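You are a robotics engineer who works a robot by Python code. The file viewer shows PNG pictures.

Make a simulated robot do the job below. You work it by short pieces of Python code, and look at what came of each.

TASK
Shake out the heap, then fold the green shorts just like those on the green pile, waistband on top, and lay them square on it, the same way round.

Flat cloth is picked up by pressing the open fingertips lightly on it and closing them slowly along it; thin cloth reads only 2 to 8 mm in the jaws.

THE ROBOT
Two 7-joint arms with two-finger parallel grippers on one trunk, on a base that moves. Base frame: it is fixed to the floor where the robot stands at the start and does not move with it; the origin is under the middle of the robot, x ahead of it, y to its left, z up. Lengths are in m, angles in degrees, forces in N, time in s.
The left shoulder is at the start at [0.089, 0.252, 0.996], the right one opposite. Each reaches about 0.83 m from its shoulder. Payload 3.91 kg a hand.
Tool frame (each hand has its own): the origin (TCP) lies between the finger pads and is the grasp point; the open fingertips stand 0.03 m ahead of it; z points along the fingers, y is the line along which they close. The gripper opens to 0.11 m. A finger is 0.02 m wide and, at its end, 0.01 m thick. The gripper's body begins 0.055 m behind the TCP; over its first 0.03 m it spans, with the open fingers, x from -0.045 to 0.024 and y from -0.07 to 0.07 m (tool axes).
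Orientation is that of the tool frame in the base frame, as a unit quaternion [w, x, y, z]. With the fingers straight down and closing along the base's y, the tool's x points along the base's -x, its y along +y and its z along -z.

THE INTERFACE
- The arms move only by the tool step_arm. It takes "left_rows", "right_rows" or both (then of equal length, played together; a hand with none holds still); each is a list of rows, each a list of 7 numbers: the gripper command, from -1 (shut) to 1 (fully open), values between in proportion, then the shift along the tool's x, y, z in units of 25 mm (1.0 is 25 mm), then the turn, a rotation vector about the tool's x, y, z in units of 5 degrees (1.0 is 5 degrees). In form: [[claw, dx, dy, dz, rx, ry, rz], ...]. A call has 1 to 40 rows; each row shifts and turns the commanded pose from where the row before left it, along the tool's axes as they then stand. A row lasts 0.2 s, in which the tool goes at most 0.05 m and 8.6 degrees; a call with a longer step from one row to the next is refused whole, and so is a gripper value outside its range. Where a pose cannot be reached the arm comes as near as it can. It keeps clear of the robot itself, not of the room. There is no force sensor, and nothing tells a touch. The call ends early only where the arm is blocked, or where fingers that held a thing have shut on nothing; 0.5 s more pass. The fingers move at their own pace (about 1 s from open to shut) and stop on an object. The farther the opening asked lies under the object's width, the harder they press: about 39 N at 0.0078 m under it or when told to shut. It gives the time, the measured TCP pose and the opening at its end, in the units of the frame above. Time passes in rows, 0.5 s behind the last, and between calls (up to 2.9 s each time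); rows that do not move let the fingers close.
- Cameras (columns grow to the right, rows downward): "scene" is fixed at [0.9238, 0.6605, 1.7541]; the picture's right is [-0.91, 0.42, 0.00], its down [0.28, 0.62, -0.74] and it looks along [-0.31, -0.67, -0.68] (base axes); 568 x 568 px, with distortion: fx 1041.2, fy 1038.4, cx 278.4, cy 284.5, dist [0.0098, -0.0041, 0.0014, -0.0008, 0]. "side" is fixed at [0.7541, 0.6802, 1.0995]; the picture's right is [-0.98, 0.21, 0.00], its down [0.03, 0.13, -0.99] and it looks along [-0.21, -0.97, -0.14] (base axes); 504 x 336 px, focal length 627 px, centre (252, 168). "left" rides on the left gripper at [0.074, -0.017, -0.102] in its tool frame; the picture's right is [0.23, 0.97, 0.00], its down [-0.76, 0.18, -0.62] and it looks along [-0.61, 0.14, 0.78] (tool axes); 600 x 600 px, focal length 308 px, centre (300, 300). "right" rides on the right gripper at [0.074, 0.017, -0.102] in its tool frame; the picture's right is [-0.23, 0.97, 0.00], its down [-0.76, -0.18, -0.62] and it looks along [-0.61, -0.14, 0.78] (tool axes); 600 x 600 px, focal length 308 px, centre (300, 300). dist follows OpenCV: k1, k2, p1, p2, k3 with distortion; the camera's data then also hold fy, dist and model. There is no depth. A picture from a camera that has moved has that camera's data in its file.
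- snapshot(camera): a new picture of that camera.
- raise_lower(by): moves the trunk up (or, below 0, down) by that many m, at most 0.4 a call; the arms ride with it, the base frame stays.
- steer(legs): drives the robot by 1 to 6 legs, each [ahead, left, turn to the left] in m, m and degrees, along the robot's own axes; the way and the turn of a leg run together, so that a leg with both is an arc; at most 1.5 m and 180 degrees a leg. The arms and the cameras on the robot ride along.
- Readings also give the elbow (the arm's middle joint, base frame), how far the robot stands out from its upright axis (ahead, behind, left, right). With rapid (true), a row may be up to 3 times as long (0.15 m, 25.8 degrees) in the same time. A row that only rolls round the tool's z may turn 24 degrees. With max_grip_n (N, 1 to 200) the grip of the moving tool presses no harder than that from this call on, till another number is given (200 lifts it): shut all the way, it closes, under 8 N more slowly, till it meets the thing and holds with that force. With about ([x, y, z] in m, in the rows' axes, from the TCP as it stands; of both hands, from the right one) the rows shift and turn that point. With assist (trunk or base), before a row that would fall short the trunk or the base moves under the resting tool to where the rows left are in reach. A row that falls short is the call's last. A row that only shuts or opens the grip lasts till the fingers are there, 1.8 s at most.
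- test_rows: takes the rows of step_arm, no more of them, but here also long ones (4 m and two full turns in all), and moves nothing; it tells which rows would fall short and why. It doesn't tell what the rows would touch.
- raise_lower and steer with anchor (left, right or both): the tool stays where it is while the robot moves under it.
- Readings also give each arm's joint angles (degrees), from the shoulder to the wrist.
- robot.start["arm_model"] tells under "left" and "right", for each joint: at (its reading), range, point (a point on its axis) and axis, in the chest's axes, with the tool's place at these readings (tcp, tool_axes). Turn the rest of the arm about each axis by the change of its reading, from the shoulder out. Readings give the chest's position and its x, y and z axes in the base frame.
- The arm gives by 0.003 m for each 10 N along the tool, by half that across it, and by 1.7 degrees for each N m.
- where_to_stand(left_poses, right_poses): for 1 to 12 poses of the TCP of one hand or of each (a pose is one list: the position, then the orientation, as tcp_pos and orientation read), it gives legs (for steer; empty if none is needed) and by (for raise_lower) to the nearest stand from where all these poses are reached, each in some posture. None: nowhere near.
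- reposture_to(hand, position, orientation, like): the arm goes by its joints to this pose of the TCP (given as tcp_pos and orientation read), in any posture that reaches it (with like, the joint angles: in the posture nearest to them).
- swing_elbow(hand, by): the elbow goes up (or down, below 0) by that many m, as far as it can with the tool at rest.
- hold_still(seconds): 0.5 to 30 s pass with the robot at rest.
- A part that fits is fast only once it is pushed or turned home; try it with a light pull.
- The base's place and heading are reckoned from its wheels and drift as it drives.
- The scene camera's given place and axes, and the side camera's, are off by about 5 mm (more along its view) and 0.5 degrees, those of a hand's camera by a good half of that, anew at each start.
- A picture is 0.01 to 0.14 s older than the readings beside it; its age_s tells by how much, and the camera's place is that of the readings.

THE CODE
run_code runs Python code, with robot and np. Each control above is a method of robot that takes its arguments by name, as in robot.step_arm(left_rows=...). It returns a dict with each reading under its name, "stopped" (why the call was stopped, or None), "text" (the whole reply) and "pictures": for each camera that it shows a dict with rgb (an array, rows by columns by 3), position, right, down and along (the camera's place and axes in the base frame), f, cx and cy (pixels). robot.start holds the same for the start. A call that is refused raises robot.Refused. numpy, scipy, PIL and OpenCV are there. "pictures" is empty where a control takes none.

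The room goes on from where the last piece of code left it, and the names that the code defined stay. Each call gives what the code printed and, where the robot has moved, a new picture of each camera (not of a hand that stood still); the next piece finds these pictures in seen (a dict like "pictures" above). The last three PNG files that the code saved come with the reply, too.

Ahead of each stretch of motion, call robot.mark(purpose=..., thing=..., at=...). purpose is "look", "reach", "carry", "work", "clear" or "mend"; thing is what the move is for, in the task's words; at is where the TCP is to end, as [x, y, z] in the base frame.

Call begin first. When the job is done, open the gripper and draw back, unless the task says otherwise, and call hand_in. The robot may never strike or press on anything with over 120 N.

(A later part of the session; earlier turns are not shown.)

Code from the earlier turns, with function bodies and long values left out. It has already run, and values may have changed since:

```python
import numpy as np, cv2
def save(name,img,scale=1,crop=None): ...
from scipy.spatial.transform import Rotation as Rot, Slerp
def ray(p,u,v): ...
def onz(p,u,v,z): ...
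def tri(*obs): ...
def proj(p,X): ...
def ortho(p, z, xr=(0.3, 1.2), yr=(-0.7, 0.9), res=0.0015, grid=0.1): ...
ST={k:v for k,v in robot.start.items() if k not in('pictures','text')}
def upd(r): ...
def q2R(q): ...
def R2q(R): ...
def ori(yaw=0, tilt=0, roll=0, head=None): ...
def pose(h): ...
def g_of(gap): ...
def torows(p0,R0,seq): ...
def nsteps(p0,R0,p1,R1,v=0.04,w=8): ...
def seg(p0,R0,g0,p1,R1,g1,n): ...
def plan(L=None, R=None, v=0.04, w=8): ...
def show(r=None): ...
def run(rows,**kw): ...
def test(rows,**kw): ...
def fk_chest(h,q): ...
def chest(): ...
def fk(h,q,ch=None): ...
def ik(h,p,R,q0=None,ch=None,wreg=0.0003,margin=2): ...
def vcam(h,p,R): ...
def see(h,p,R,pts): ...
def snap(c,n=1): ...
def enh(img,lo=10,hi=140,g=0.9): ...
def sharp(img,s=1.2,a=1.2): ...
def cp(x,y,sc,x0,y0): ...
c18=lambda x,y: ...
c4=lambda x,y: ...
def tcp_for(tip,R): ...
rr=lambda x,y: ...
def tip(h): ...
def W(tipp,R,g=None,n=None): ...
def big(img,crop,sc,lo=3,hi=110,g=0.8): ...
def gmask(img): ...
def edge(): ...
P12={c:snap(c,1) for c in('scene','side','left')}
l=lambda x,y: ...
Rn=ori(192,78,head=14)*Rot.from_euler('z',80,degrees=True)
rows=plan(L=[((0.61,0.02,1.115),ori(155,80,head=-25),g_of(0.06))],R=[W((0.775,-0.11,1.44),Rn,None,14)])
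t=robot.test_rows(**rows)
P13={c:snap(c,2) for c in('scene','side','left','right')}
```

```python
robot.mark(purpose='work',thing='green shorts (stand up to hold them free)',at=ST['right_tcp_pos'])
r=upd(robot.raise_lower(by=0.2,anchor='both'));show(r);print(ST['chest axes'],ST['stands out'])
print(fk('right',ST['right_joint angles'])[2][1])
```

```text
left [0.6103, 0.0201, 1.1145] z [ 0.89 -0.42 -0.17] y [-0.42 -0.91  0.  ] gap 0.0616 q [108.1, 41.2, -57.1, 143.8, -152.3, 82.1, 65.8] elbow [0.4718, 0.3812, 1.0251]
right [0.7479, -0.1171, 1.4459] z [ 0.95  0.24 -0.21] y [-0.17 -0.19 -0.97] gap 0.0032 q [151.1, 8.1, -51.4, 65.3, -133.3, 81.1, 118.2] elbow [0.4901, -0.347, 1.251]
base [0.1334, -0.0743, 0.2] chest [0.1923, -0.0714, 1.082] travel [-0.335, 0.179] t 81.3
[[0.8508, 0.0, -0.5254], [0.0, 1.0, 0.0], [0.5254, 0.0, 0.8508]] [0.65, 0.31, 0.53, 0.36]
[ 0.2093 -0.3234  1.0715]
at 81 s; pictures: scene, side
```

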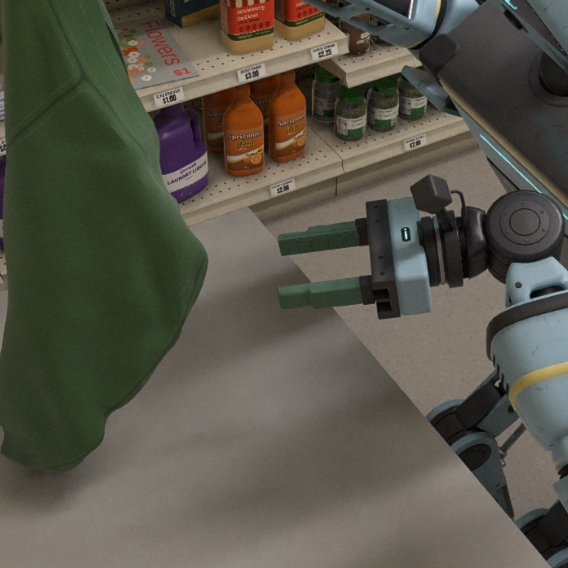

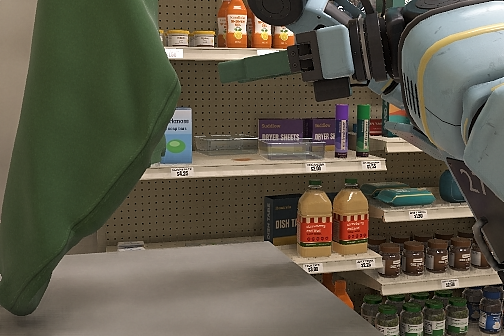

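```python
r=upd(robot.raise_lower(by=0.13,anchor='right'));show(r);print(ST['chest axes'],ST['stands out'])
pr,Rr_=pose('right')
for tp,hd,tl,roll in [((0.78,-0.16,1.52),-30,75,60),((0.76,-0.18,1.52),-40,75,50),((0.75,-0.20,1.52),-50,75,40),((0.78,-0.12,1.52),-30,70,50)]:
    Rn=ori(180+hd,tl,head=hd)*Rot.from_euler('z',roll,degrees=True)
    print(tp,hd,ik('right',tcp_for(tp,Rn),Rn),robot.test_rows(**plan(R=[W(tp,Rn)]))['text'])
for tp,hd,tl in [((0.73,-0.12,1.19),0,80),((0.73,-0.12,1.19),15,80),((0.73,-0.12,1.19),25,80),((0.73,-0.12,1.19),25,60)]:
    Rn=ori(180+hd,tl,head=hd)
    print(tp,hd,ik('left',tcp_for(tp,Rn),Rn),robot.test_rows(**plan(L=[W(tp,Rn)]))['text'])
```

```text
left [0.6108, 0.0203, 1.2437] z [ 0.89 -0.42 -0.17] y [-0.42 -0.91  0.  ] gap 0.0616 q [74.9, 28.8, -38.8, 137.7, -157.1, 83.9, 44.5] elbow [0.438, 0.3252, 1.0661]
right [0.7474, -0.1172, 1.4454] z [ 0.95  0.24 -0.21] y [-0.17 -0.18 -0.97] gap 0.0032 q [122.2, 17.6, -59.5, 86.7, -139.7, 75.9, 131.3] elbow [0.484, -0.3992, 1.3051]
base [0.1334, -0.0743, 0.2] chest [0.1541, -0.0712, 1.2166] travel [-0.465, 0.049] t 85.2
[[0.9512, -0.0001, -0.3087], [0.0, 1.0, -0.0001], [0.3087, 0.0001, 0.9512]] [0.65, 0.28, 0.47, 0.41]
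(0.78, -0.16, 1.52) -30 (array([ 142.9,   -7.1,  -73.6,   40.6, -149.2,   96.2,  117.9]), 0.0, 0.0) every row is in reach
(0.76, -0.18, 1.52) -40 (array([ 144.6,   -9.4,  -77.4,   36.6, -150.3,  102.5,  110.5]), 0.0, 0.0) every row is in reach
(0.75, -0.2, 1.52) -50 (array([ 145.8,  -16.7,  -79.7,   20.7, -153.7,  102.6,   99.4]), 0.0, 0.0) right hand would fall short: row 9 (row 9: the arm would meet the robot's body; short by 0.009 m and 6.0 degrees; no clear posture reaches the last pose from here; it does with the base 0.071 m ahead and 0.071 to the left; it does with the tool turned by [-6.0, -8.0, 11.0] degrees about the base axes; with assist the robot looks for a place from which the rows are in reach)
(0.78, -0.12, 1.52) -30 (array([ 149.9,  -21. ,  -90.1,   14.6, -127. ,   86.7,  103.8]), 0.0051, 1.4) right hand would fall short: row 6 (row 6: the arm would meet the robot's body; short by 0.014 m and 8.0 degrees; no clear posture reaches the last pose from here; it does with the base 0.1 m ahead and 0.0 to the left; it does with the tool turned by [-6.0, -23.0, 18.0] degrees about the base axes; with assist the robot looks for a place from which the rows are in reach)
(0.73, -0.12, 1.19) 0 (array([ 116.7,    6.2,  -95.7,  100.8, -162. ,   92.6,   96.9]), 0.0, 0.0) every row is in reach
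(0.73, -0.12, 1.19) 15 (array([ 114.4,   -3.3,  -93.6,   89.1, -162. ,  106. ,   96.9]), 0.0, 0.0) every row is in reach
(0.73, -0.12, 1.19) 25 (array([ 113.4,   -9.8,  -92.9,   78.7, -162. ,  112.4,   97.1]), 0.0, 0.0) every row is in reach
(0.73, -0.12, 1.19) 25 (array([ 109.7,  -10.2,  -75.7,   73.6, -155.3,  113. ,   86.8]), 0.0, 0.0) every row is in reach
at 86 s; pictures: scene, left, side
```

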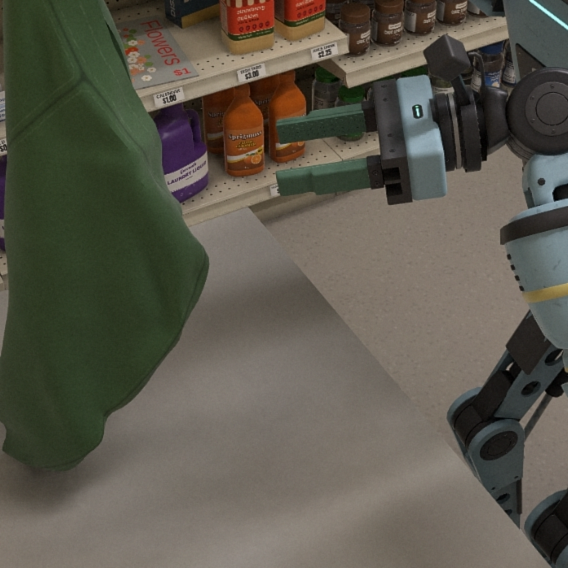

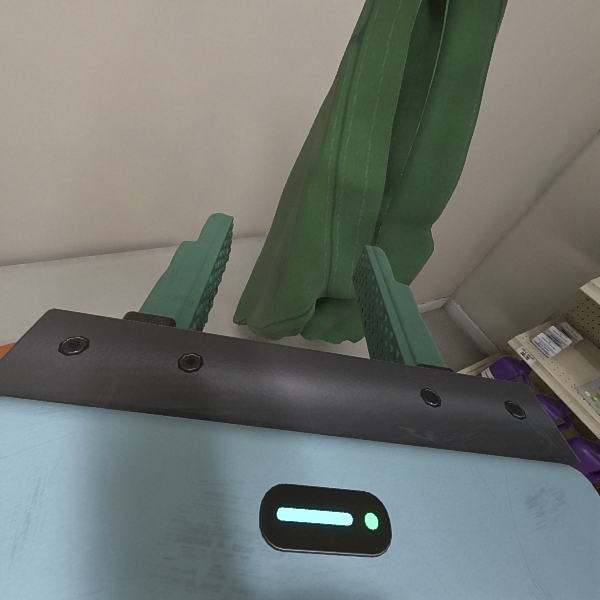

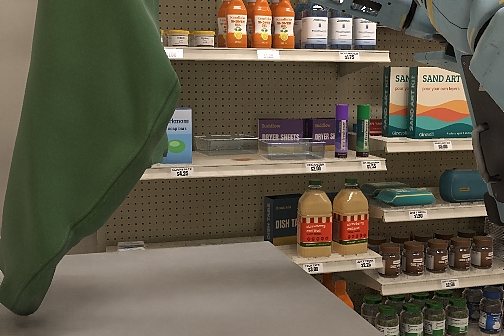

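```python
P14=snap('left',2)
save('a.png',big(P14['rgb'],(280,180,440,350),5,3,130,0.9))
Rn=ori(180-36,76,head=-36)*Rot.from_euler('z',80,degrees=True)
rows=plan(L=[((0.58,-0.02,1.20),ori(168,80,head=-12),None)],R=[W((0.76,-0.17,1.50),Rn,None,12)])
t=robot.test_rows(**rows);print(t['text'])
if 'every row' in t['text']:
    robot.mark(purpose='reach',thing='green shorts (left corner of waistband)',at=[0.68,-0.13,1.18])
    run(rows);upd(robot.hold_still(seconds=3))
```

```text
every row is in reach
left [0.5792, -0.0204, 1.2021] z [ 0.96 -0.21 -0.17] y [-0.21 -0.98 -0.  ] gap 0.0616 q [114.0, 29.3, -89.8, 140.0, -163.9, 97.9, 93.3] elbow [0.476, 0.317, 1.2421]
right [0.7348, -0.153, 1.5089] z [ 0.79 -0.57 -0.24] y [-0.29  0.   -0.96] gap 0.0032 q [146.1, -3.5, -86.0, 50.0, -139.7, 102.3, 148.1] elbow [0.4322, -0.2731, 1.4151]
base [0.1334, -0.0743, 0.2] chest [0.1541, -0.0714, 1.2164] travel [-0.465, 0.049] t 89.2
at 92 s; pictures: scene, right, left, side, a.png
```

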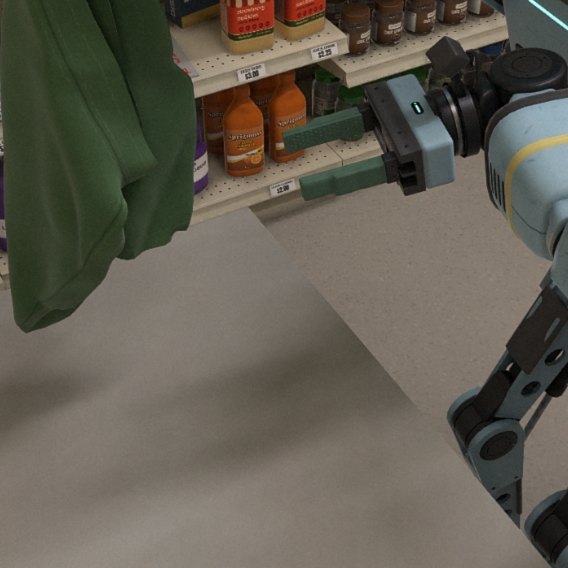

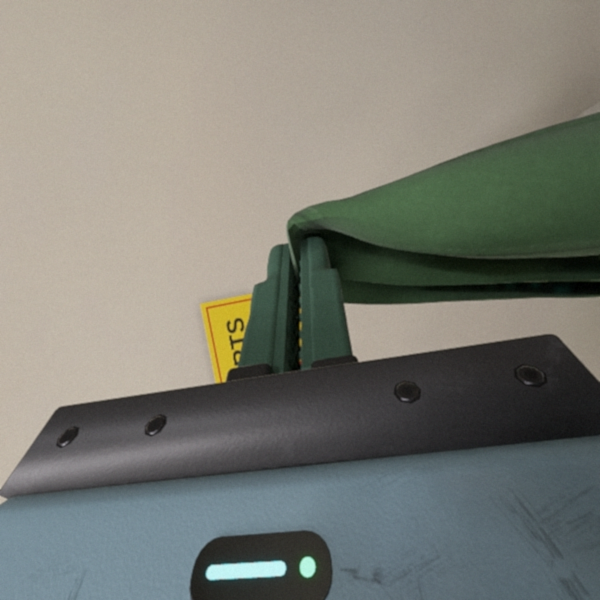

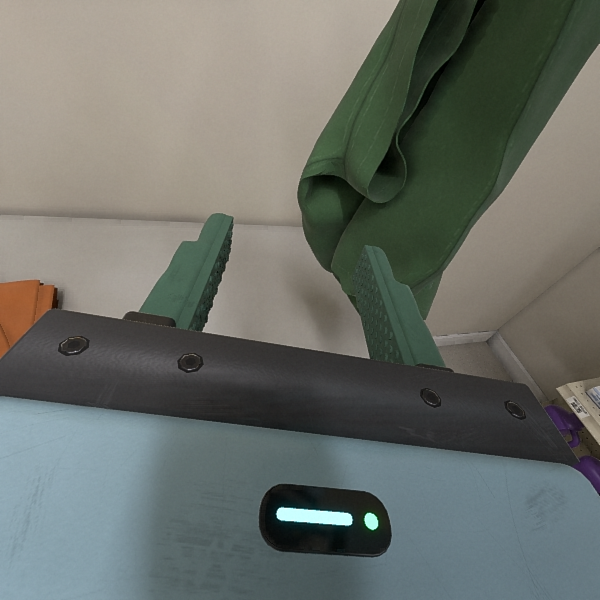

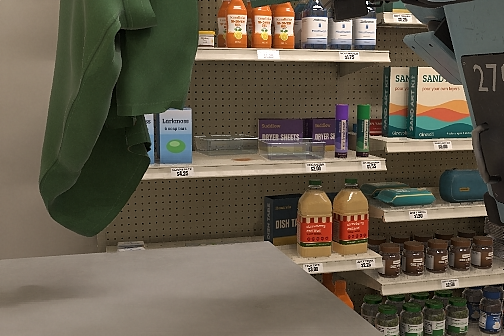

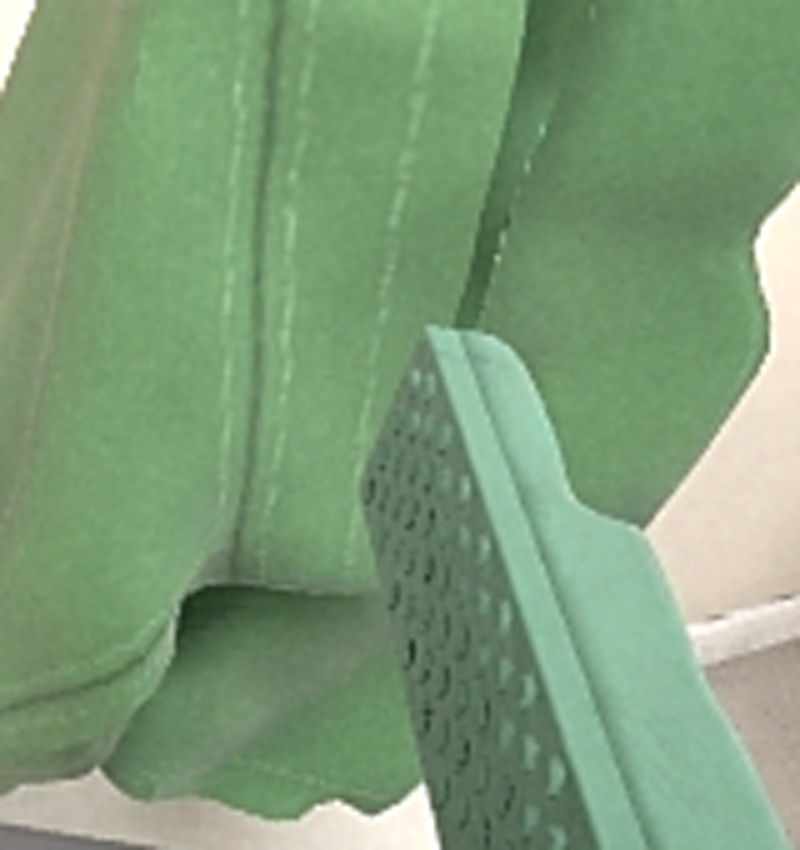

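```python
a=snap('left',1);upd(robot.hold_still(seconds=4))
P15={c:snap(c,1) for c in('left','scene','side')}
print((gmask(a['rgb'])!=gmask(P15['left']['rgb']))[:240].sum())
save('a.png',big(P15['left']['rgb'],(280,40,500,260),4.5,3,120,0.8))
save('b.png',np.hstack([big(P15['scene']['rgb'],(60,60,220,260),4,3,100),big(P15['side']['rgb'],(80,0,200,160),5,3,100)]))
```

```text
522
at 99 s; pictures: scene, side, a.png, b.png
```

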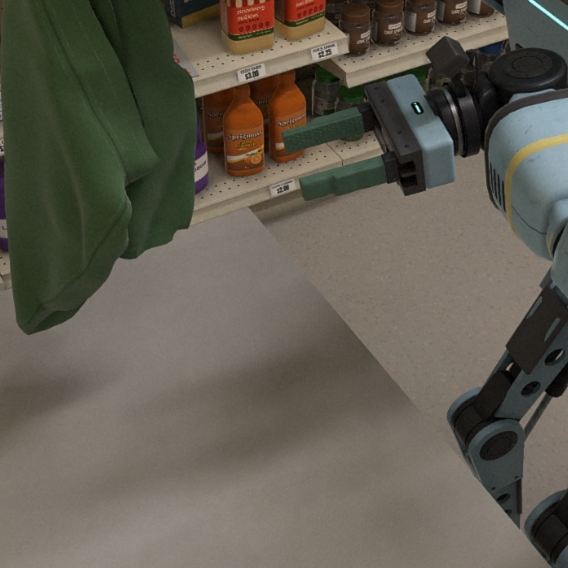

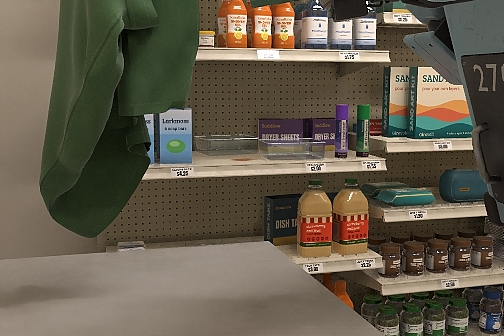

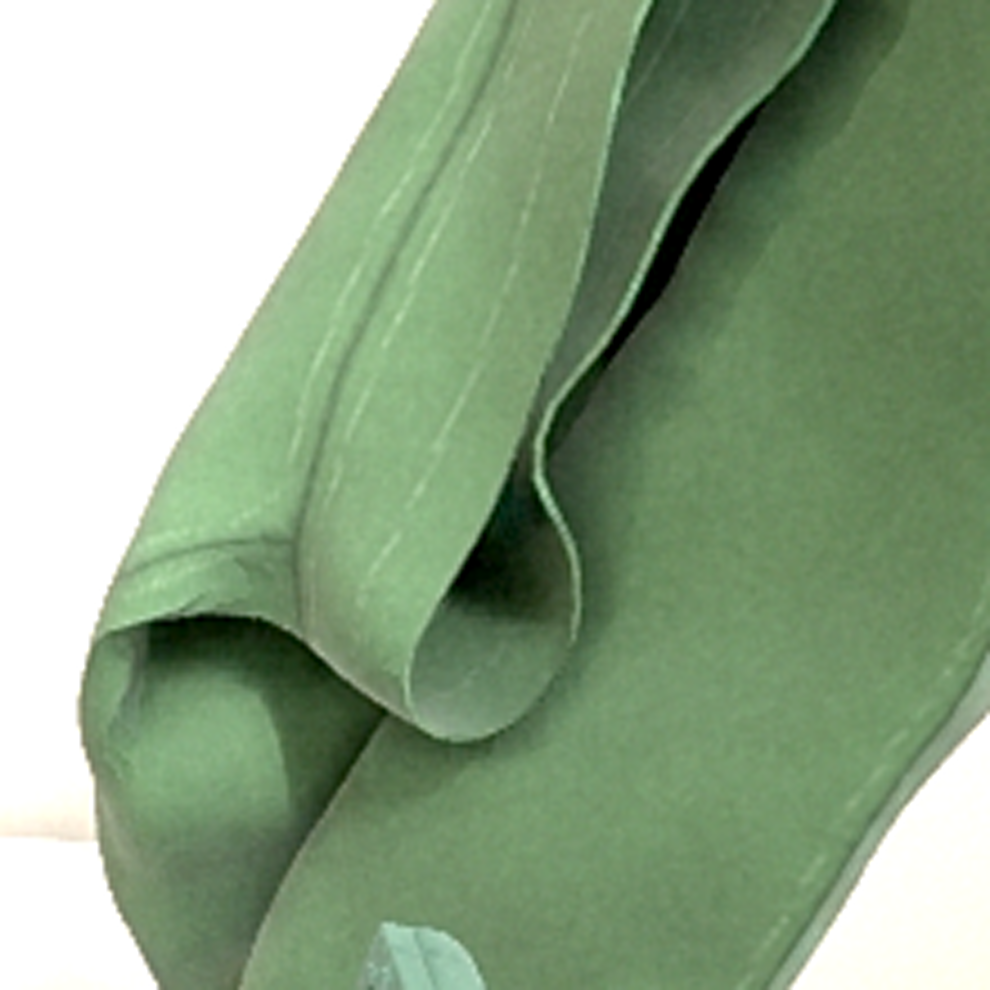

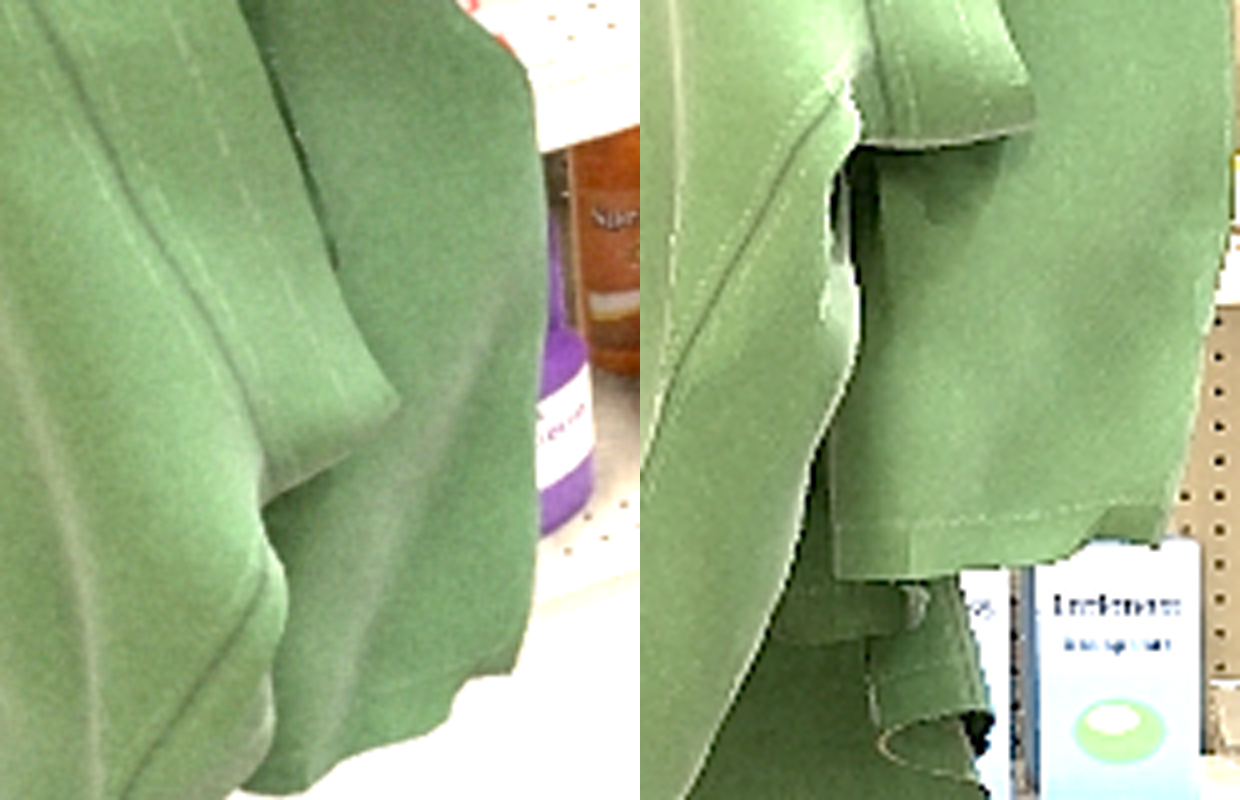

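```python
l=lambda x,y:(P15['left'],*cp(x,y,4.5,280,40));sc=lambda x,y:(P15['scene'],*cp(x,y,4,60,60));sd=lambda x,y:(P15['side'],*cp(x-640,y,5,80,0))
E,e=tri(l(407,690),sc(398,405),sd(1035,110));print('edge',E,e)
print('edge l+scene',tri(l(407,690),sc(398,405)),'l+side',tri(l(407,690),sd(1035,110)))
S_,e=tri(l(300,600),sc(262,470),sd(885,125));print('seam',S_,e,tri(l(300,600),sc(262,470)),tri(l(300,600),sd(885,125)))
c=P15['left'];dep=(E-c['position'])@c['along']
def atdepth(p,u,v,dep):
    o,d=ray(p,u,v);return o+d*dep/(d@p['along'])
def onx(p,u,v,x):
    o,d=ray(p,u,v);return o+d*(x-o[0])/d[0]
for px in[(407,690),(460,742),(580,600),(540,460),(480,620),(700,650),(950,690)]: print(px,onx(*l(*px),E[0]))
print(tip('left'),tip('right'))
```

```text
edge [ 0.6985 -0.1054  1.1778] [0.0036, 0.0069, 0.007]
edge l+scene (array([ 0.6939, -0.1004,  1.1844]), [0.0006, 0.0006]) l+side (array([ 0.7038, -0.1069,  1.1749]), [0.0032, 0.0032])
seam [ 0.7344 -0.0978  1.1737] [0.004, 0.0076, 0.0078] (array([ 0.7295, -0.0931,  1.1808]), [0.0015, 0.0015]) (array([ 0.7401, -0.0982,  1.1704]), [0.0037, 0.0037])
(407, 690) [ 0.6985 -0.1027  1.1815]
(460, 742) [ 0.6985 -0.1171  1.1729]
(580, 600) [ 0.6985 -0.1263  1.2011]
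(540, 460) [ 0.6985 -0.108   1.2211]
(480, 620) [ 0.6985 -0.1102  1.1954]
(700, 650) [ 0.6985 -0.1537  1.1956]
(950, 690) [ 0.6985 -0.2099  1.1947]
[ 0.6083 -0.0263  1.1967] [ 0.7592 -0.1697  1.5015]
at 99 s; pictures: none, as the robot has not moved
```

```python
def hull(z,pics,xr=(0.6,0.85),yr=(-0.25,0.0),res=0.0005):
    xs=np.arange(xr[1],xr[0],-res);ys=np.arange(yr[1],yr[0],-res);Xg,Yg=np.meshgrid(xs,ys,indexing='ij');out=[]
    for p,dz in pics:
        u,v=proj(p,np.stack([Xg,Yg,np.full_like(Xg,z+dz)],-1))
        out.append(cv2.remap(gmask(p['rgb']).astype(np.uint8)*255,u.astype(np.float32),v.astype(np.float32),cv2.INTER_NEAREST,borderValue=255))
    im=np.dstack(out).copy()
    for x in np.arange(0.6,0.85,0.05): cv2.line(im,(0,int((xr[1]-x)/res)),(999,int((xr[1]-x)/res)),(90,90,90),1);cv2.putText(im,'%.2f'%x,(2,int((xr[1]-x)/res)-2),0,0.4,(255,128,0),1)
    for y in np.arange(-0.25,0,0.05): cv2.line(im,(int((yr[1]-y)/res),0),(int((yr[1]-y)/res),999),(90,90,90),1);cv2.putText(im,'%.2f'%y,(int((yr[1]-y)/res)-38,12),0,0.4,(255,128,0),1)
    return im
save('a.png',hull(1.19,[(P15['left'],0),(P15['scene'],0),(P15['side'],-0.008)]))
RG=ori(178,84,head=-2)
G=np.array([0.729,-0.110,1.192])
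rows=plan(L=[W(G-0.06*RG.apply([0,0,1]),RG,g_of(0.042)),W(G,RG,None,4)]);print(robot.test_rows(**rows)['text'])
```

```text
every row is in reach
at 99 s; pictures: scene, side, a.png
```

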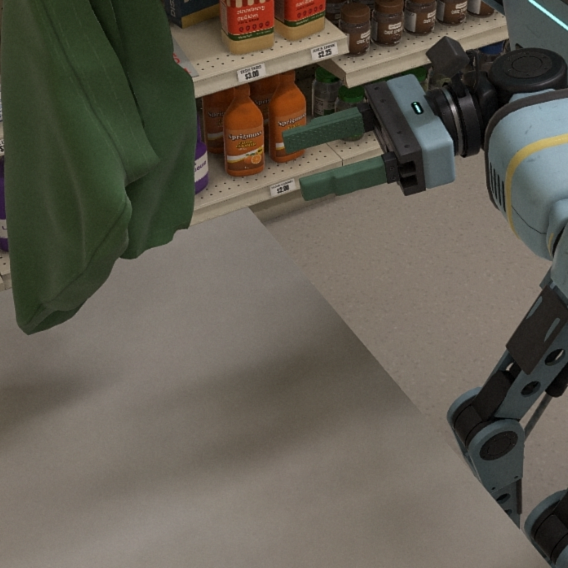

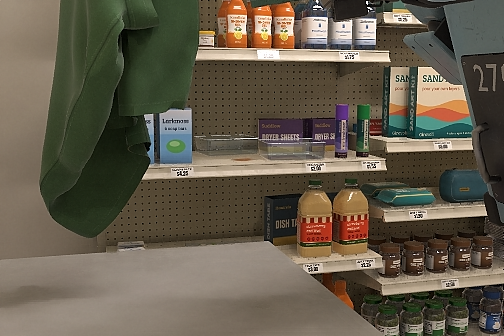

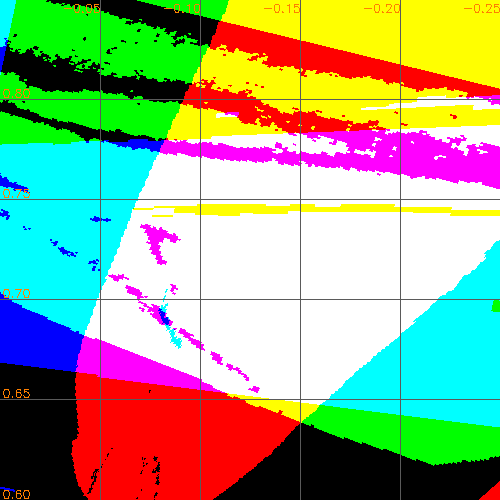

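```python
RG=ori(175,84,head=-5);G=np.array([0.727,-0.113,1.192]);zd=RG.apply([0,0,1])
run(plan(L=[W(G-0.10*zd+np.array([0,0.008,0]),RG,g_of(0.042)),W(G-0.045*zd,RG,None,3)]))
P16={c:snap(c,1) for c in('left','side','scene')}
im=big(P16['left']['rgb'],(180,60,460,340),3.6,3,120,0.8)
for dy in(-0.021,0.021):
    for dx in(-0.01,0.01):
        for s_ in(0,0.028):
            u,v=proj(P16['left'],G-s_*zd+RG.apply([dx,dy,0]));cv2.circle(im,(int((u-180+.5)*3.6),int((v-60+.5)*3.6)),4,(255,0,0) if s_==0 else(0,0,255),-1)
save('a.png',im)
```

```text
left [0.6529, -0.1067, 1.1999] z [ 0.99 -0.08 -0.1 ] y [-0.08 -1.   -0.  ] gap 0.0424 q [131.2, 7.3, -109.7, 114.2, -157.0, 92.1, 113.9] elbow [0.483, 0.1948, 1.3341]
right [0.7351, -0.1524, 1.5095] z [ 0.79 -0.57 -0.24] y [-0.29  0.   -0.96] gap 0.0032 q [145.9, -3.5, -85.9, 49.9, -139.8, 102.1, 148.1] elbow [0.4321, -0.273, 1.4159]
base [0.1334, -0.0743, 0.2] chest [0.1538, -0.0712, 1.2171] travel [-0.465, 0.049] t 100.9
at 101 s; pictures: scene, left, side, a.png
```

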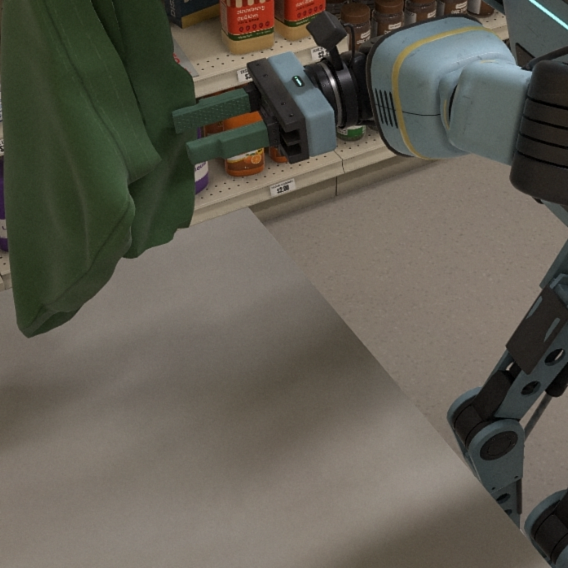

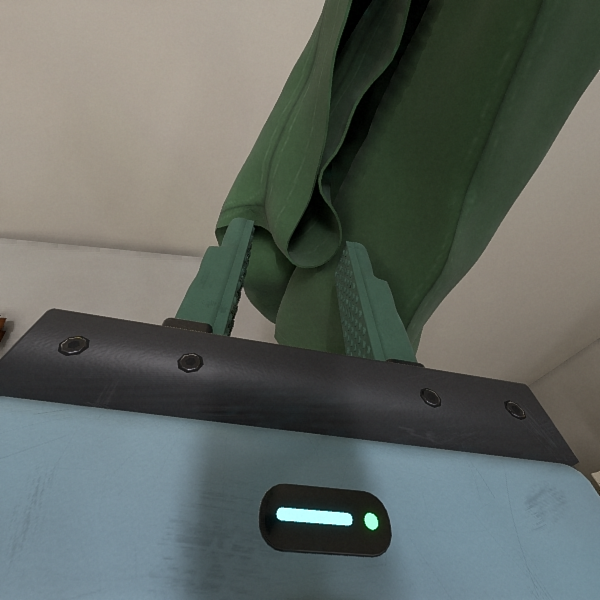

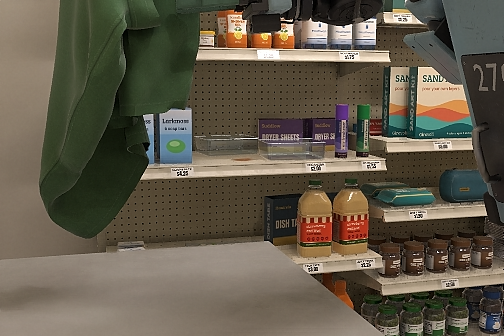

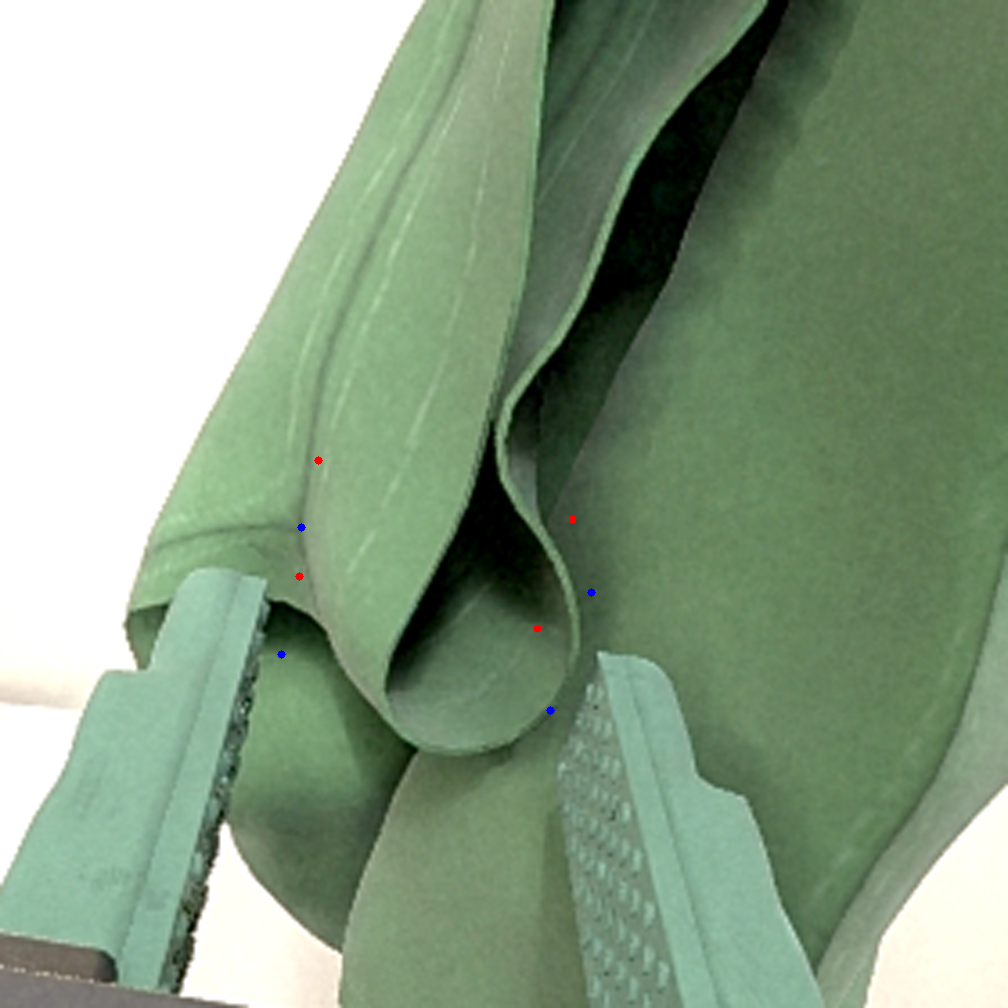

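```python
G=np.array([0.728,-0.1145,1.191])
run(plan(L=[W(G,RG,None,3),(None,None,None,1)]))
P17=snap('left',1);save('a.png',big(P17['rgb'],(180,100,460,380),2.5,3,120,0.8))
run(plan(L=[(None,None,-1,3),(None,None,-1,1)]))
```

```text
left [0.6984, -0.1119, 1.1936] z [ 0.99 -0.09 -0.11] y [-0.09 -1.    0.  ] gap 0.0424 q [128.7, 7.1, -110.2, 105.4, -158.9, 84.5, 111.2] elbow [0.4891, 0.1939, 1.3192]
right [0.7355, -0.1526, 1.5089] z [ 0.79 -0.57 -0.24] y [-0.29  0.   -0.96] gap 0.0032 q [145.9, -3.5, -85.9, 49.9, -139.8, 102.1, 148.1] elbow [0.4321, -0.273, 1.4159]
base [0.1334, -0.0743, 0.2] chest [0.1539, -0.0713, 1.2169] travel [-0.465, 0.049] t 104.4
left [0.6979, -0.1118, 1.1931] z [ 0.99 -0.08 -0.11] y [-0.08 -1.    0.  ] gap 0.0016 q [128.6, 7.2, -110.2, 105.5, -158.9, 84.6, 111.2] elbow [0.4891, 0.1939, 1.3192]
right [0.7356, -0.1527, 1.5088] z [ 0.79 -0.57 -0.24] y [-0.29  0.   -0.96] gap 0.0032 q [145.9, -3.5, -85.9, 49.9, -139.8, 102.1, 148.1] elbow [0.4321, -0.273, 1.415]
base [0.1334, -0.0743, 0.2] chest [0.154, -0.0713, 1.2168] travel [-0.465, 0.049] t 107.3
at 107 s; pictures: scene, left, side, a.png
```

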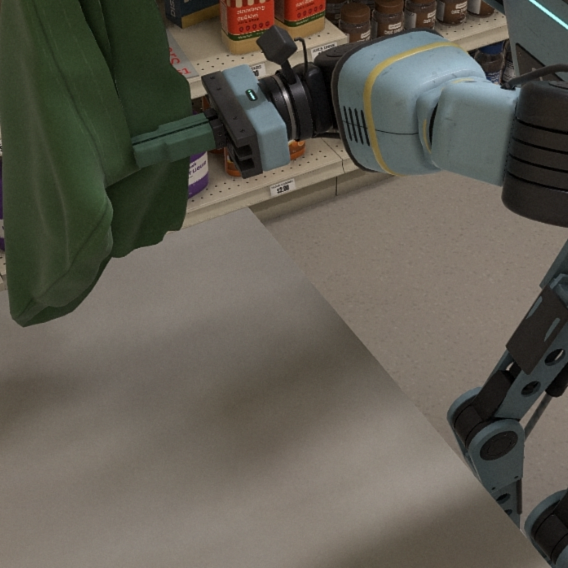

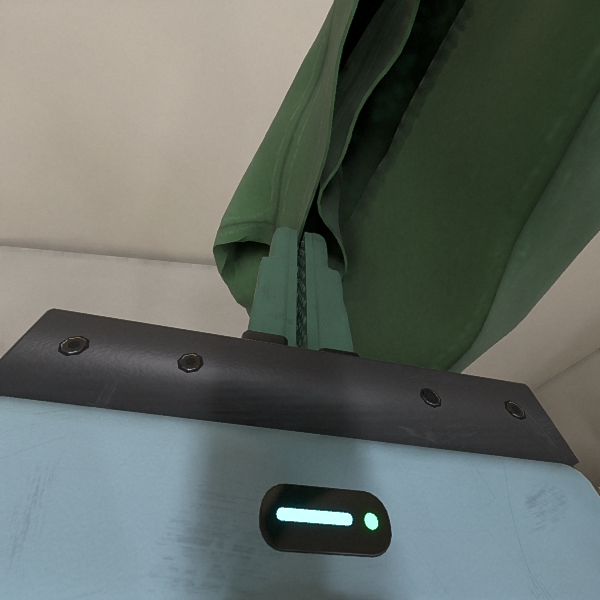

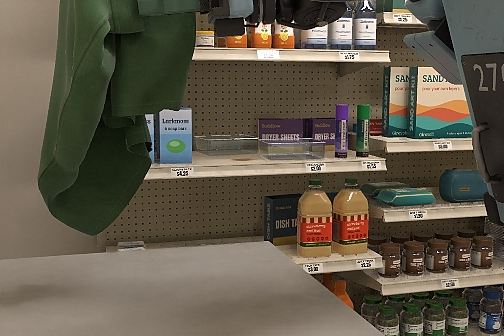

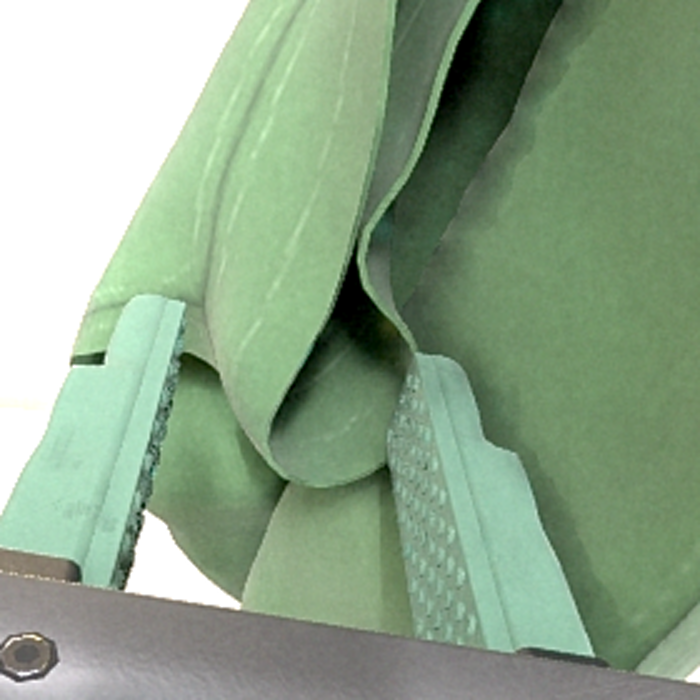

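```python
P18={c:snap(c,3) for c in('left','scene')}
save('a.png',big(P18['left']['rgb'],(220,150,400,330),5.5,3,120,0.8))
save('b.png',big(P18['scene']['rgb'],(70,70,240,230),6,3,90,0.8))
```

```text
at 111 s; pictures: a.png, b.png
```

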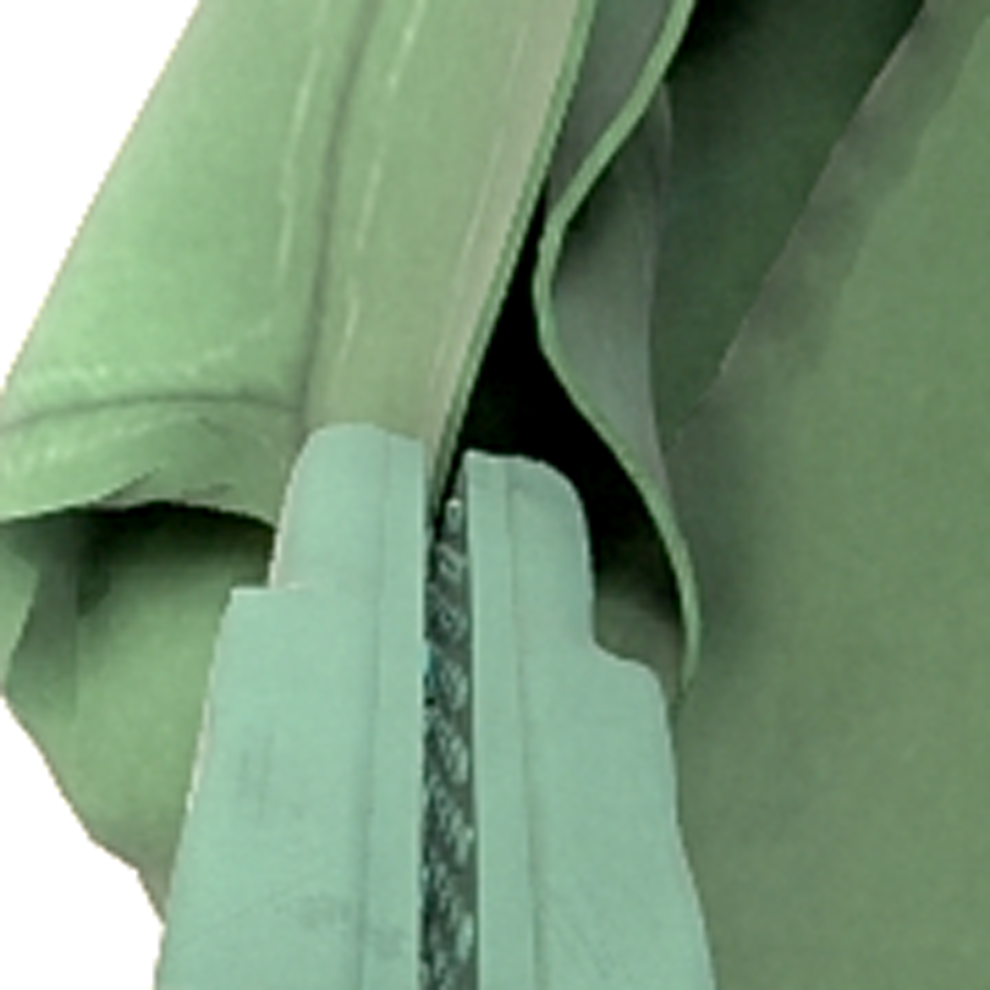

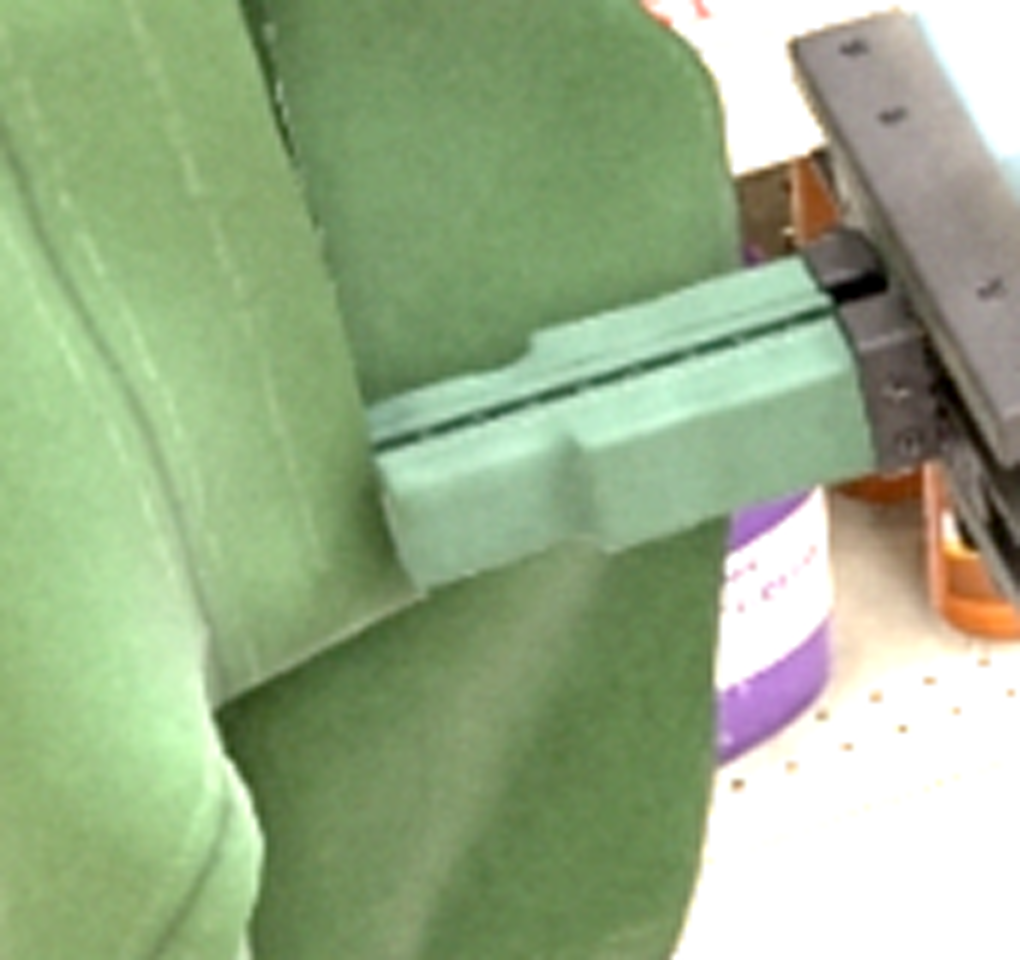

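```python
robot.mark(purpose='mend',thing='green shorts (deeper grip on left corner of waistband)',at=[0.70,-0.104,1.195])
RG=ori(183,85,head=3);zd=RG.apply([0,0,1]);G0=np.array([0.705,-0.1045,1.194])
run(plan(L=[W(G0,RG,None,3),(None,None,g_of(0.016),1),(None,None,None,1)]))
P19={c:snap(c,1) for c in('left','scene')}
save('a.png',big(P19['left']['rgb'],(220,150,400,330),4.5,3,120,0.8))
save('b.png',big(P19['scene']['rgb'],(70,70,240,230),4,3,90,0.8))
```

```text
left [0.6758, -0.1061, 1.1966] z [ 0.99  0.05 -0.09] y [ 0.05 -1.   -0.01] gap 0.016 q [132.2, 2.3, -112.6, 106.5, -152.6, 94.7, 116.3] elbow [0.4811, 0.1659, 1.339]
right [0.7359, -0.1527, 1.5086] z [ 0.79 -0.57 -0.24] y [-0.29  0.   -0.96] gap 0.0032 q [145.7, -3.5, -86.0, 50.0, -139.8, 102.1, 148.1] elbow [0.4319, -0.2731, 1.416]
base [0.1334, -0.0743, 0.2] chest [0.1538, -0.0714, 1.2172] travel [-0.465, 0.049] t 112.4
at 113 s; pictures: scene, left, side, a.png, b.png
```

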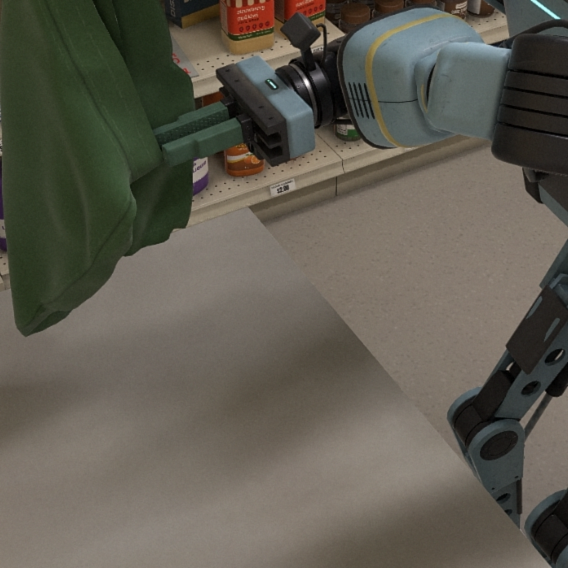

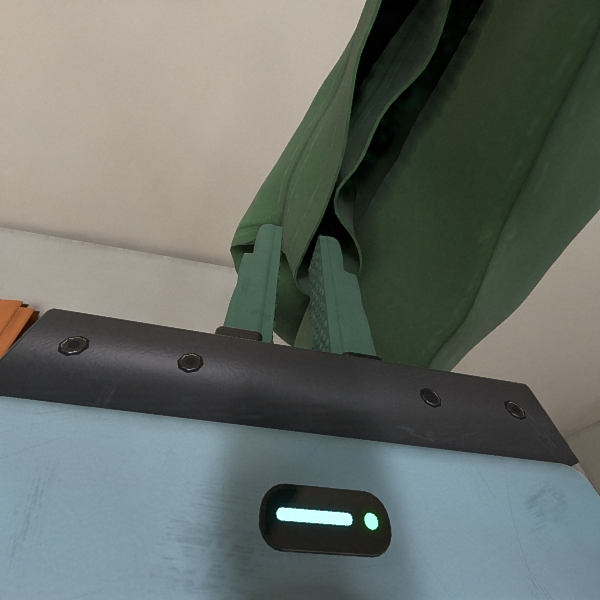

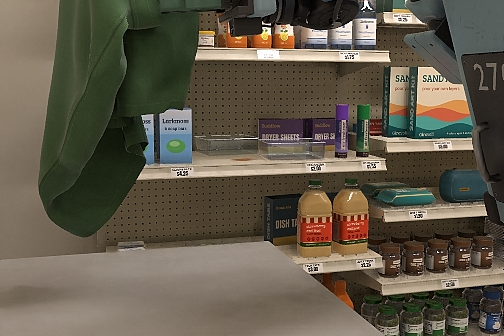

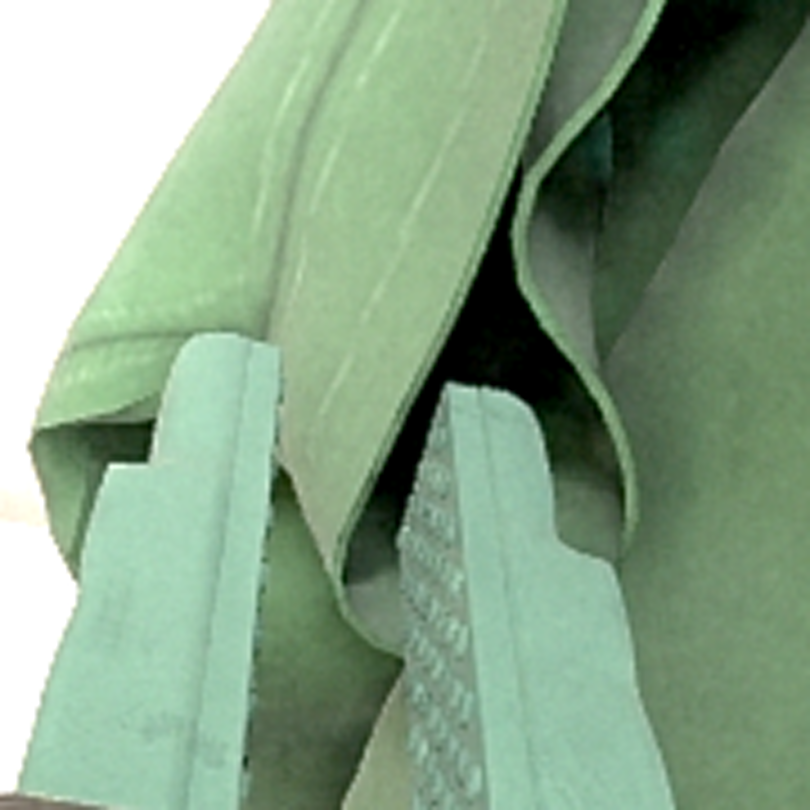

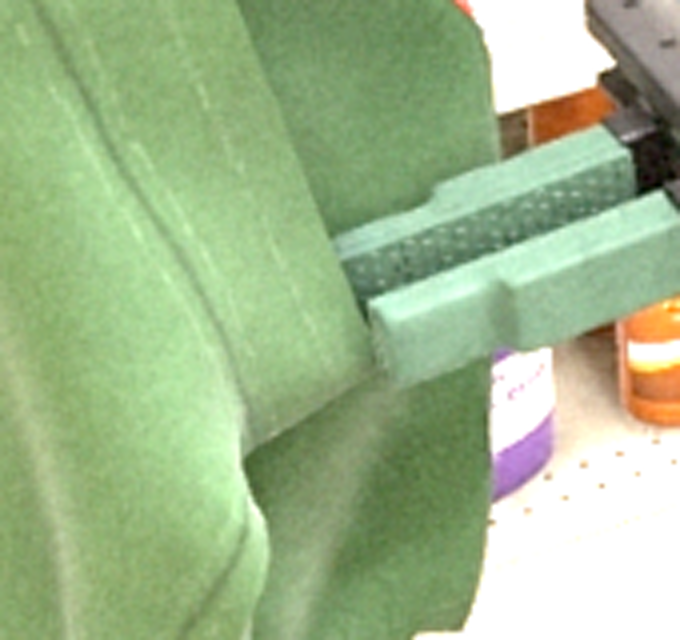

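```python
G1=G0+np.array([0.026,0.005,0.0])
run(plan(L=[W(G1,RG,None,5),(None,None,None,1)]))
P19={c:snap(c,1) for c in('left','scene')}
save('a.png',np.hstack([big(P19['left']['rgb'],(220,150,400,310),4,3,120,0.8),big(P19['scene']['rgb'],(70,70,240,230),4,3,90,0.8)]))
```

```text
left [0.7015, -0.101, 1.1963] z [ 0.99  0.05 -0.09] y [ 0.05 -1.   -0.  ] gap 0.016 q [134.6, 1.9, -116.3, 102.7, -151.4, 89.0, 117.9] elbow [0.4769, 0.165, 1.3471]
right [0.7358, -0.1527, 1.5088] z [ 0.79 -0.57 -0.24] y [-0.29  0.   -0.96] gap 0.0032 q [146.1, -3.5, -85.9, 49.8, -139.8, 102.2, 148.0] elbow [0.4319, -0.2729, 1.415]
base [0.1334, -0.0743, 0.2] chest [0.1543, -0.0713, 1.2162] travel [-0.465, 0.049] t 117.1
at 117 s; pictures: scene, left, side, a.png
```

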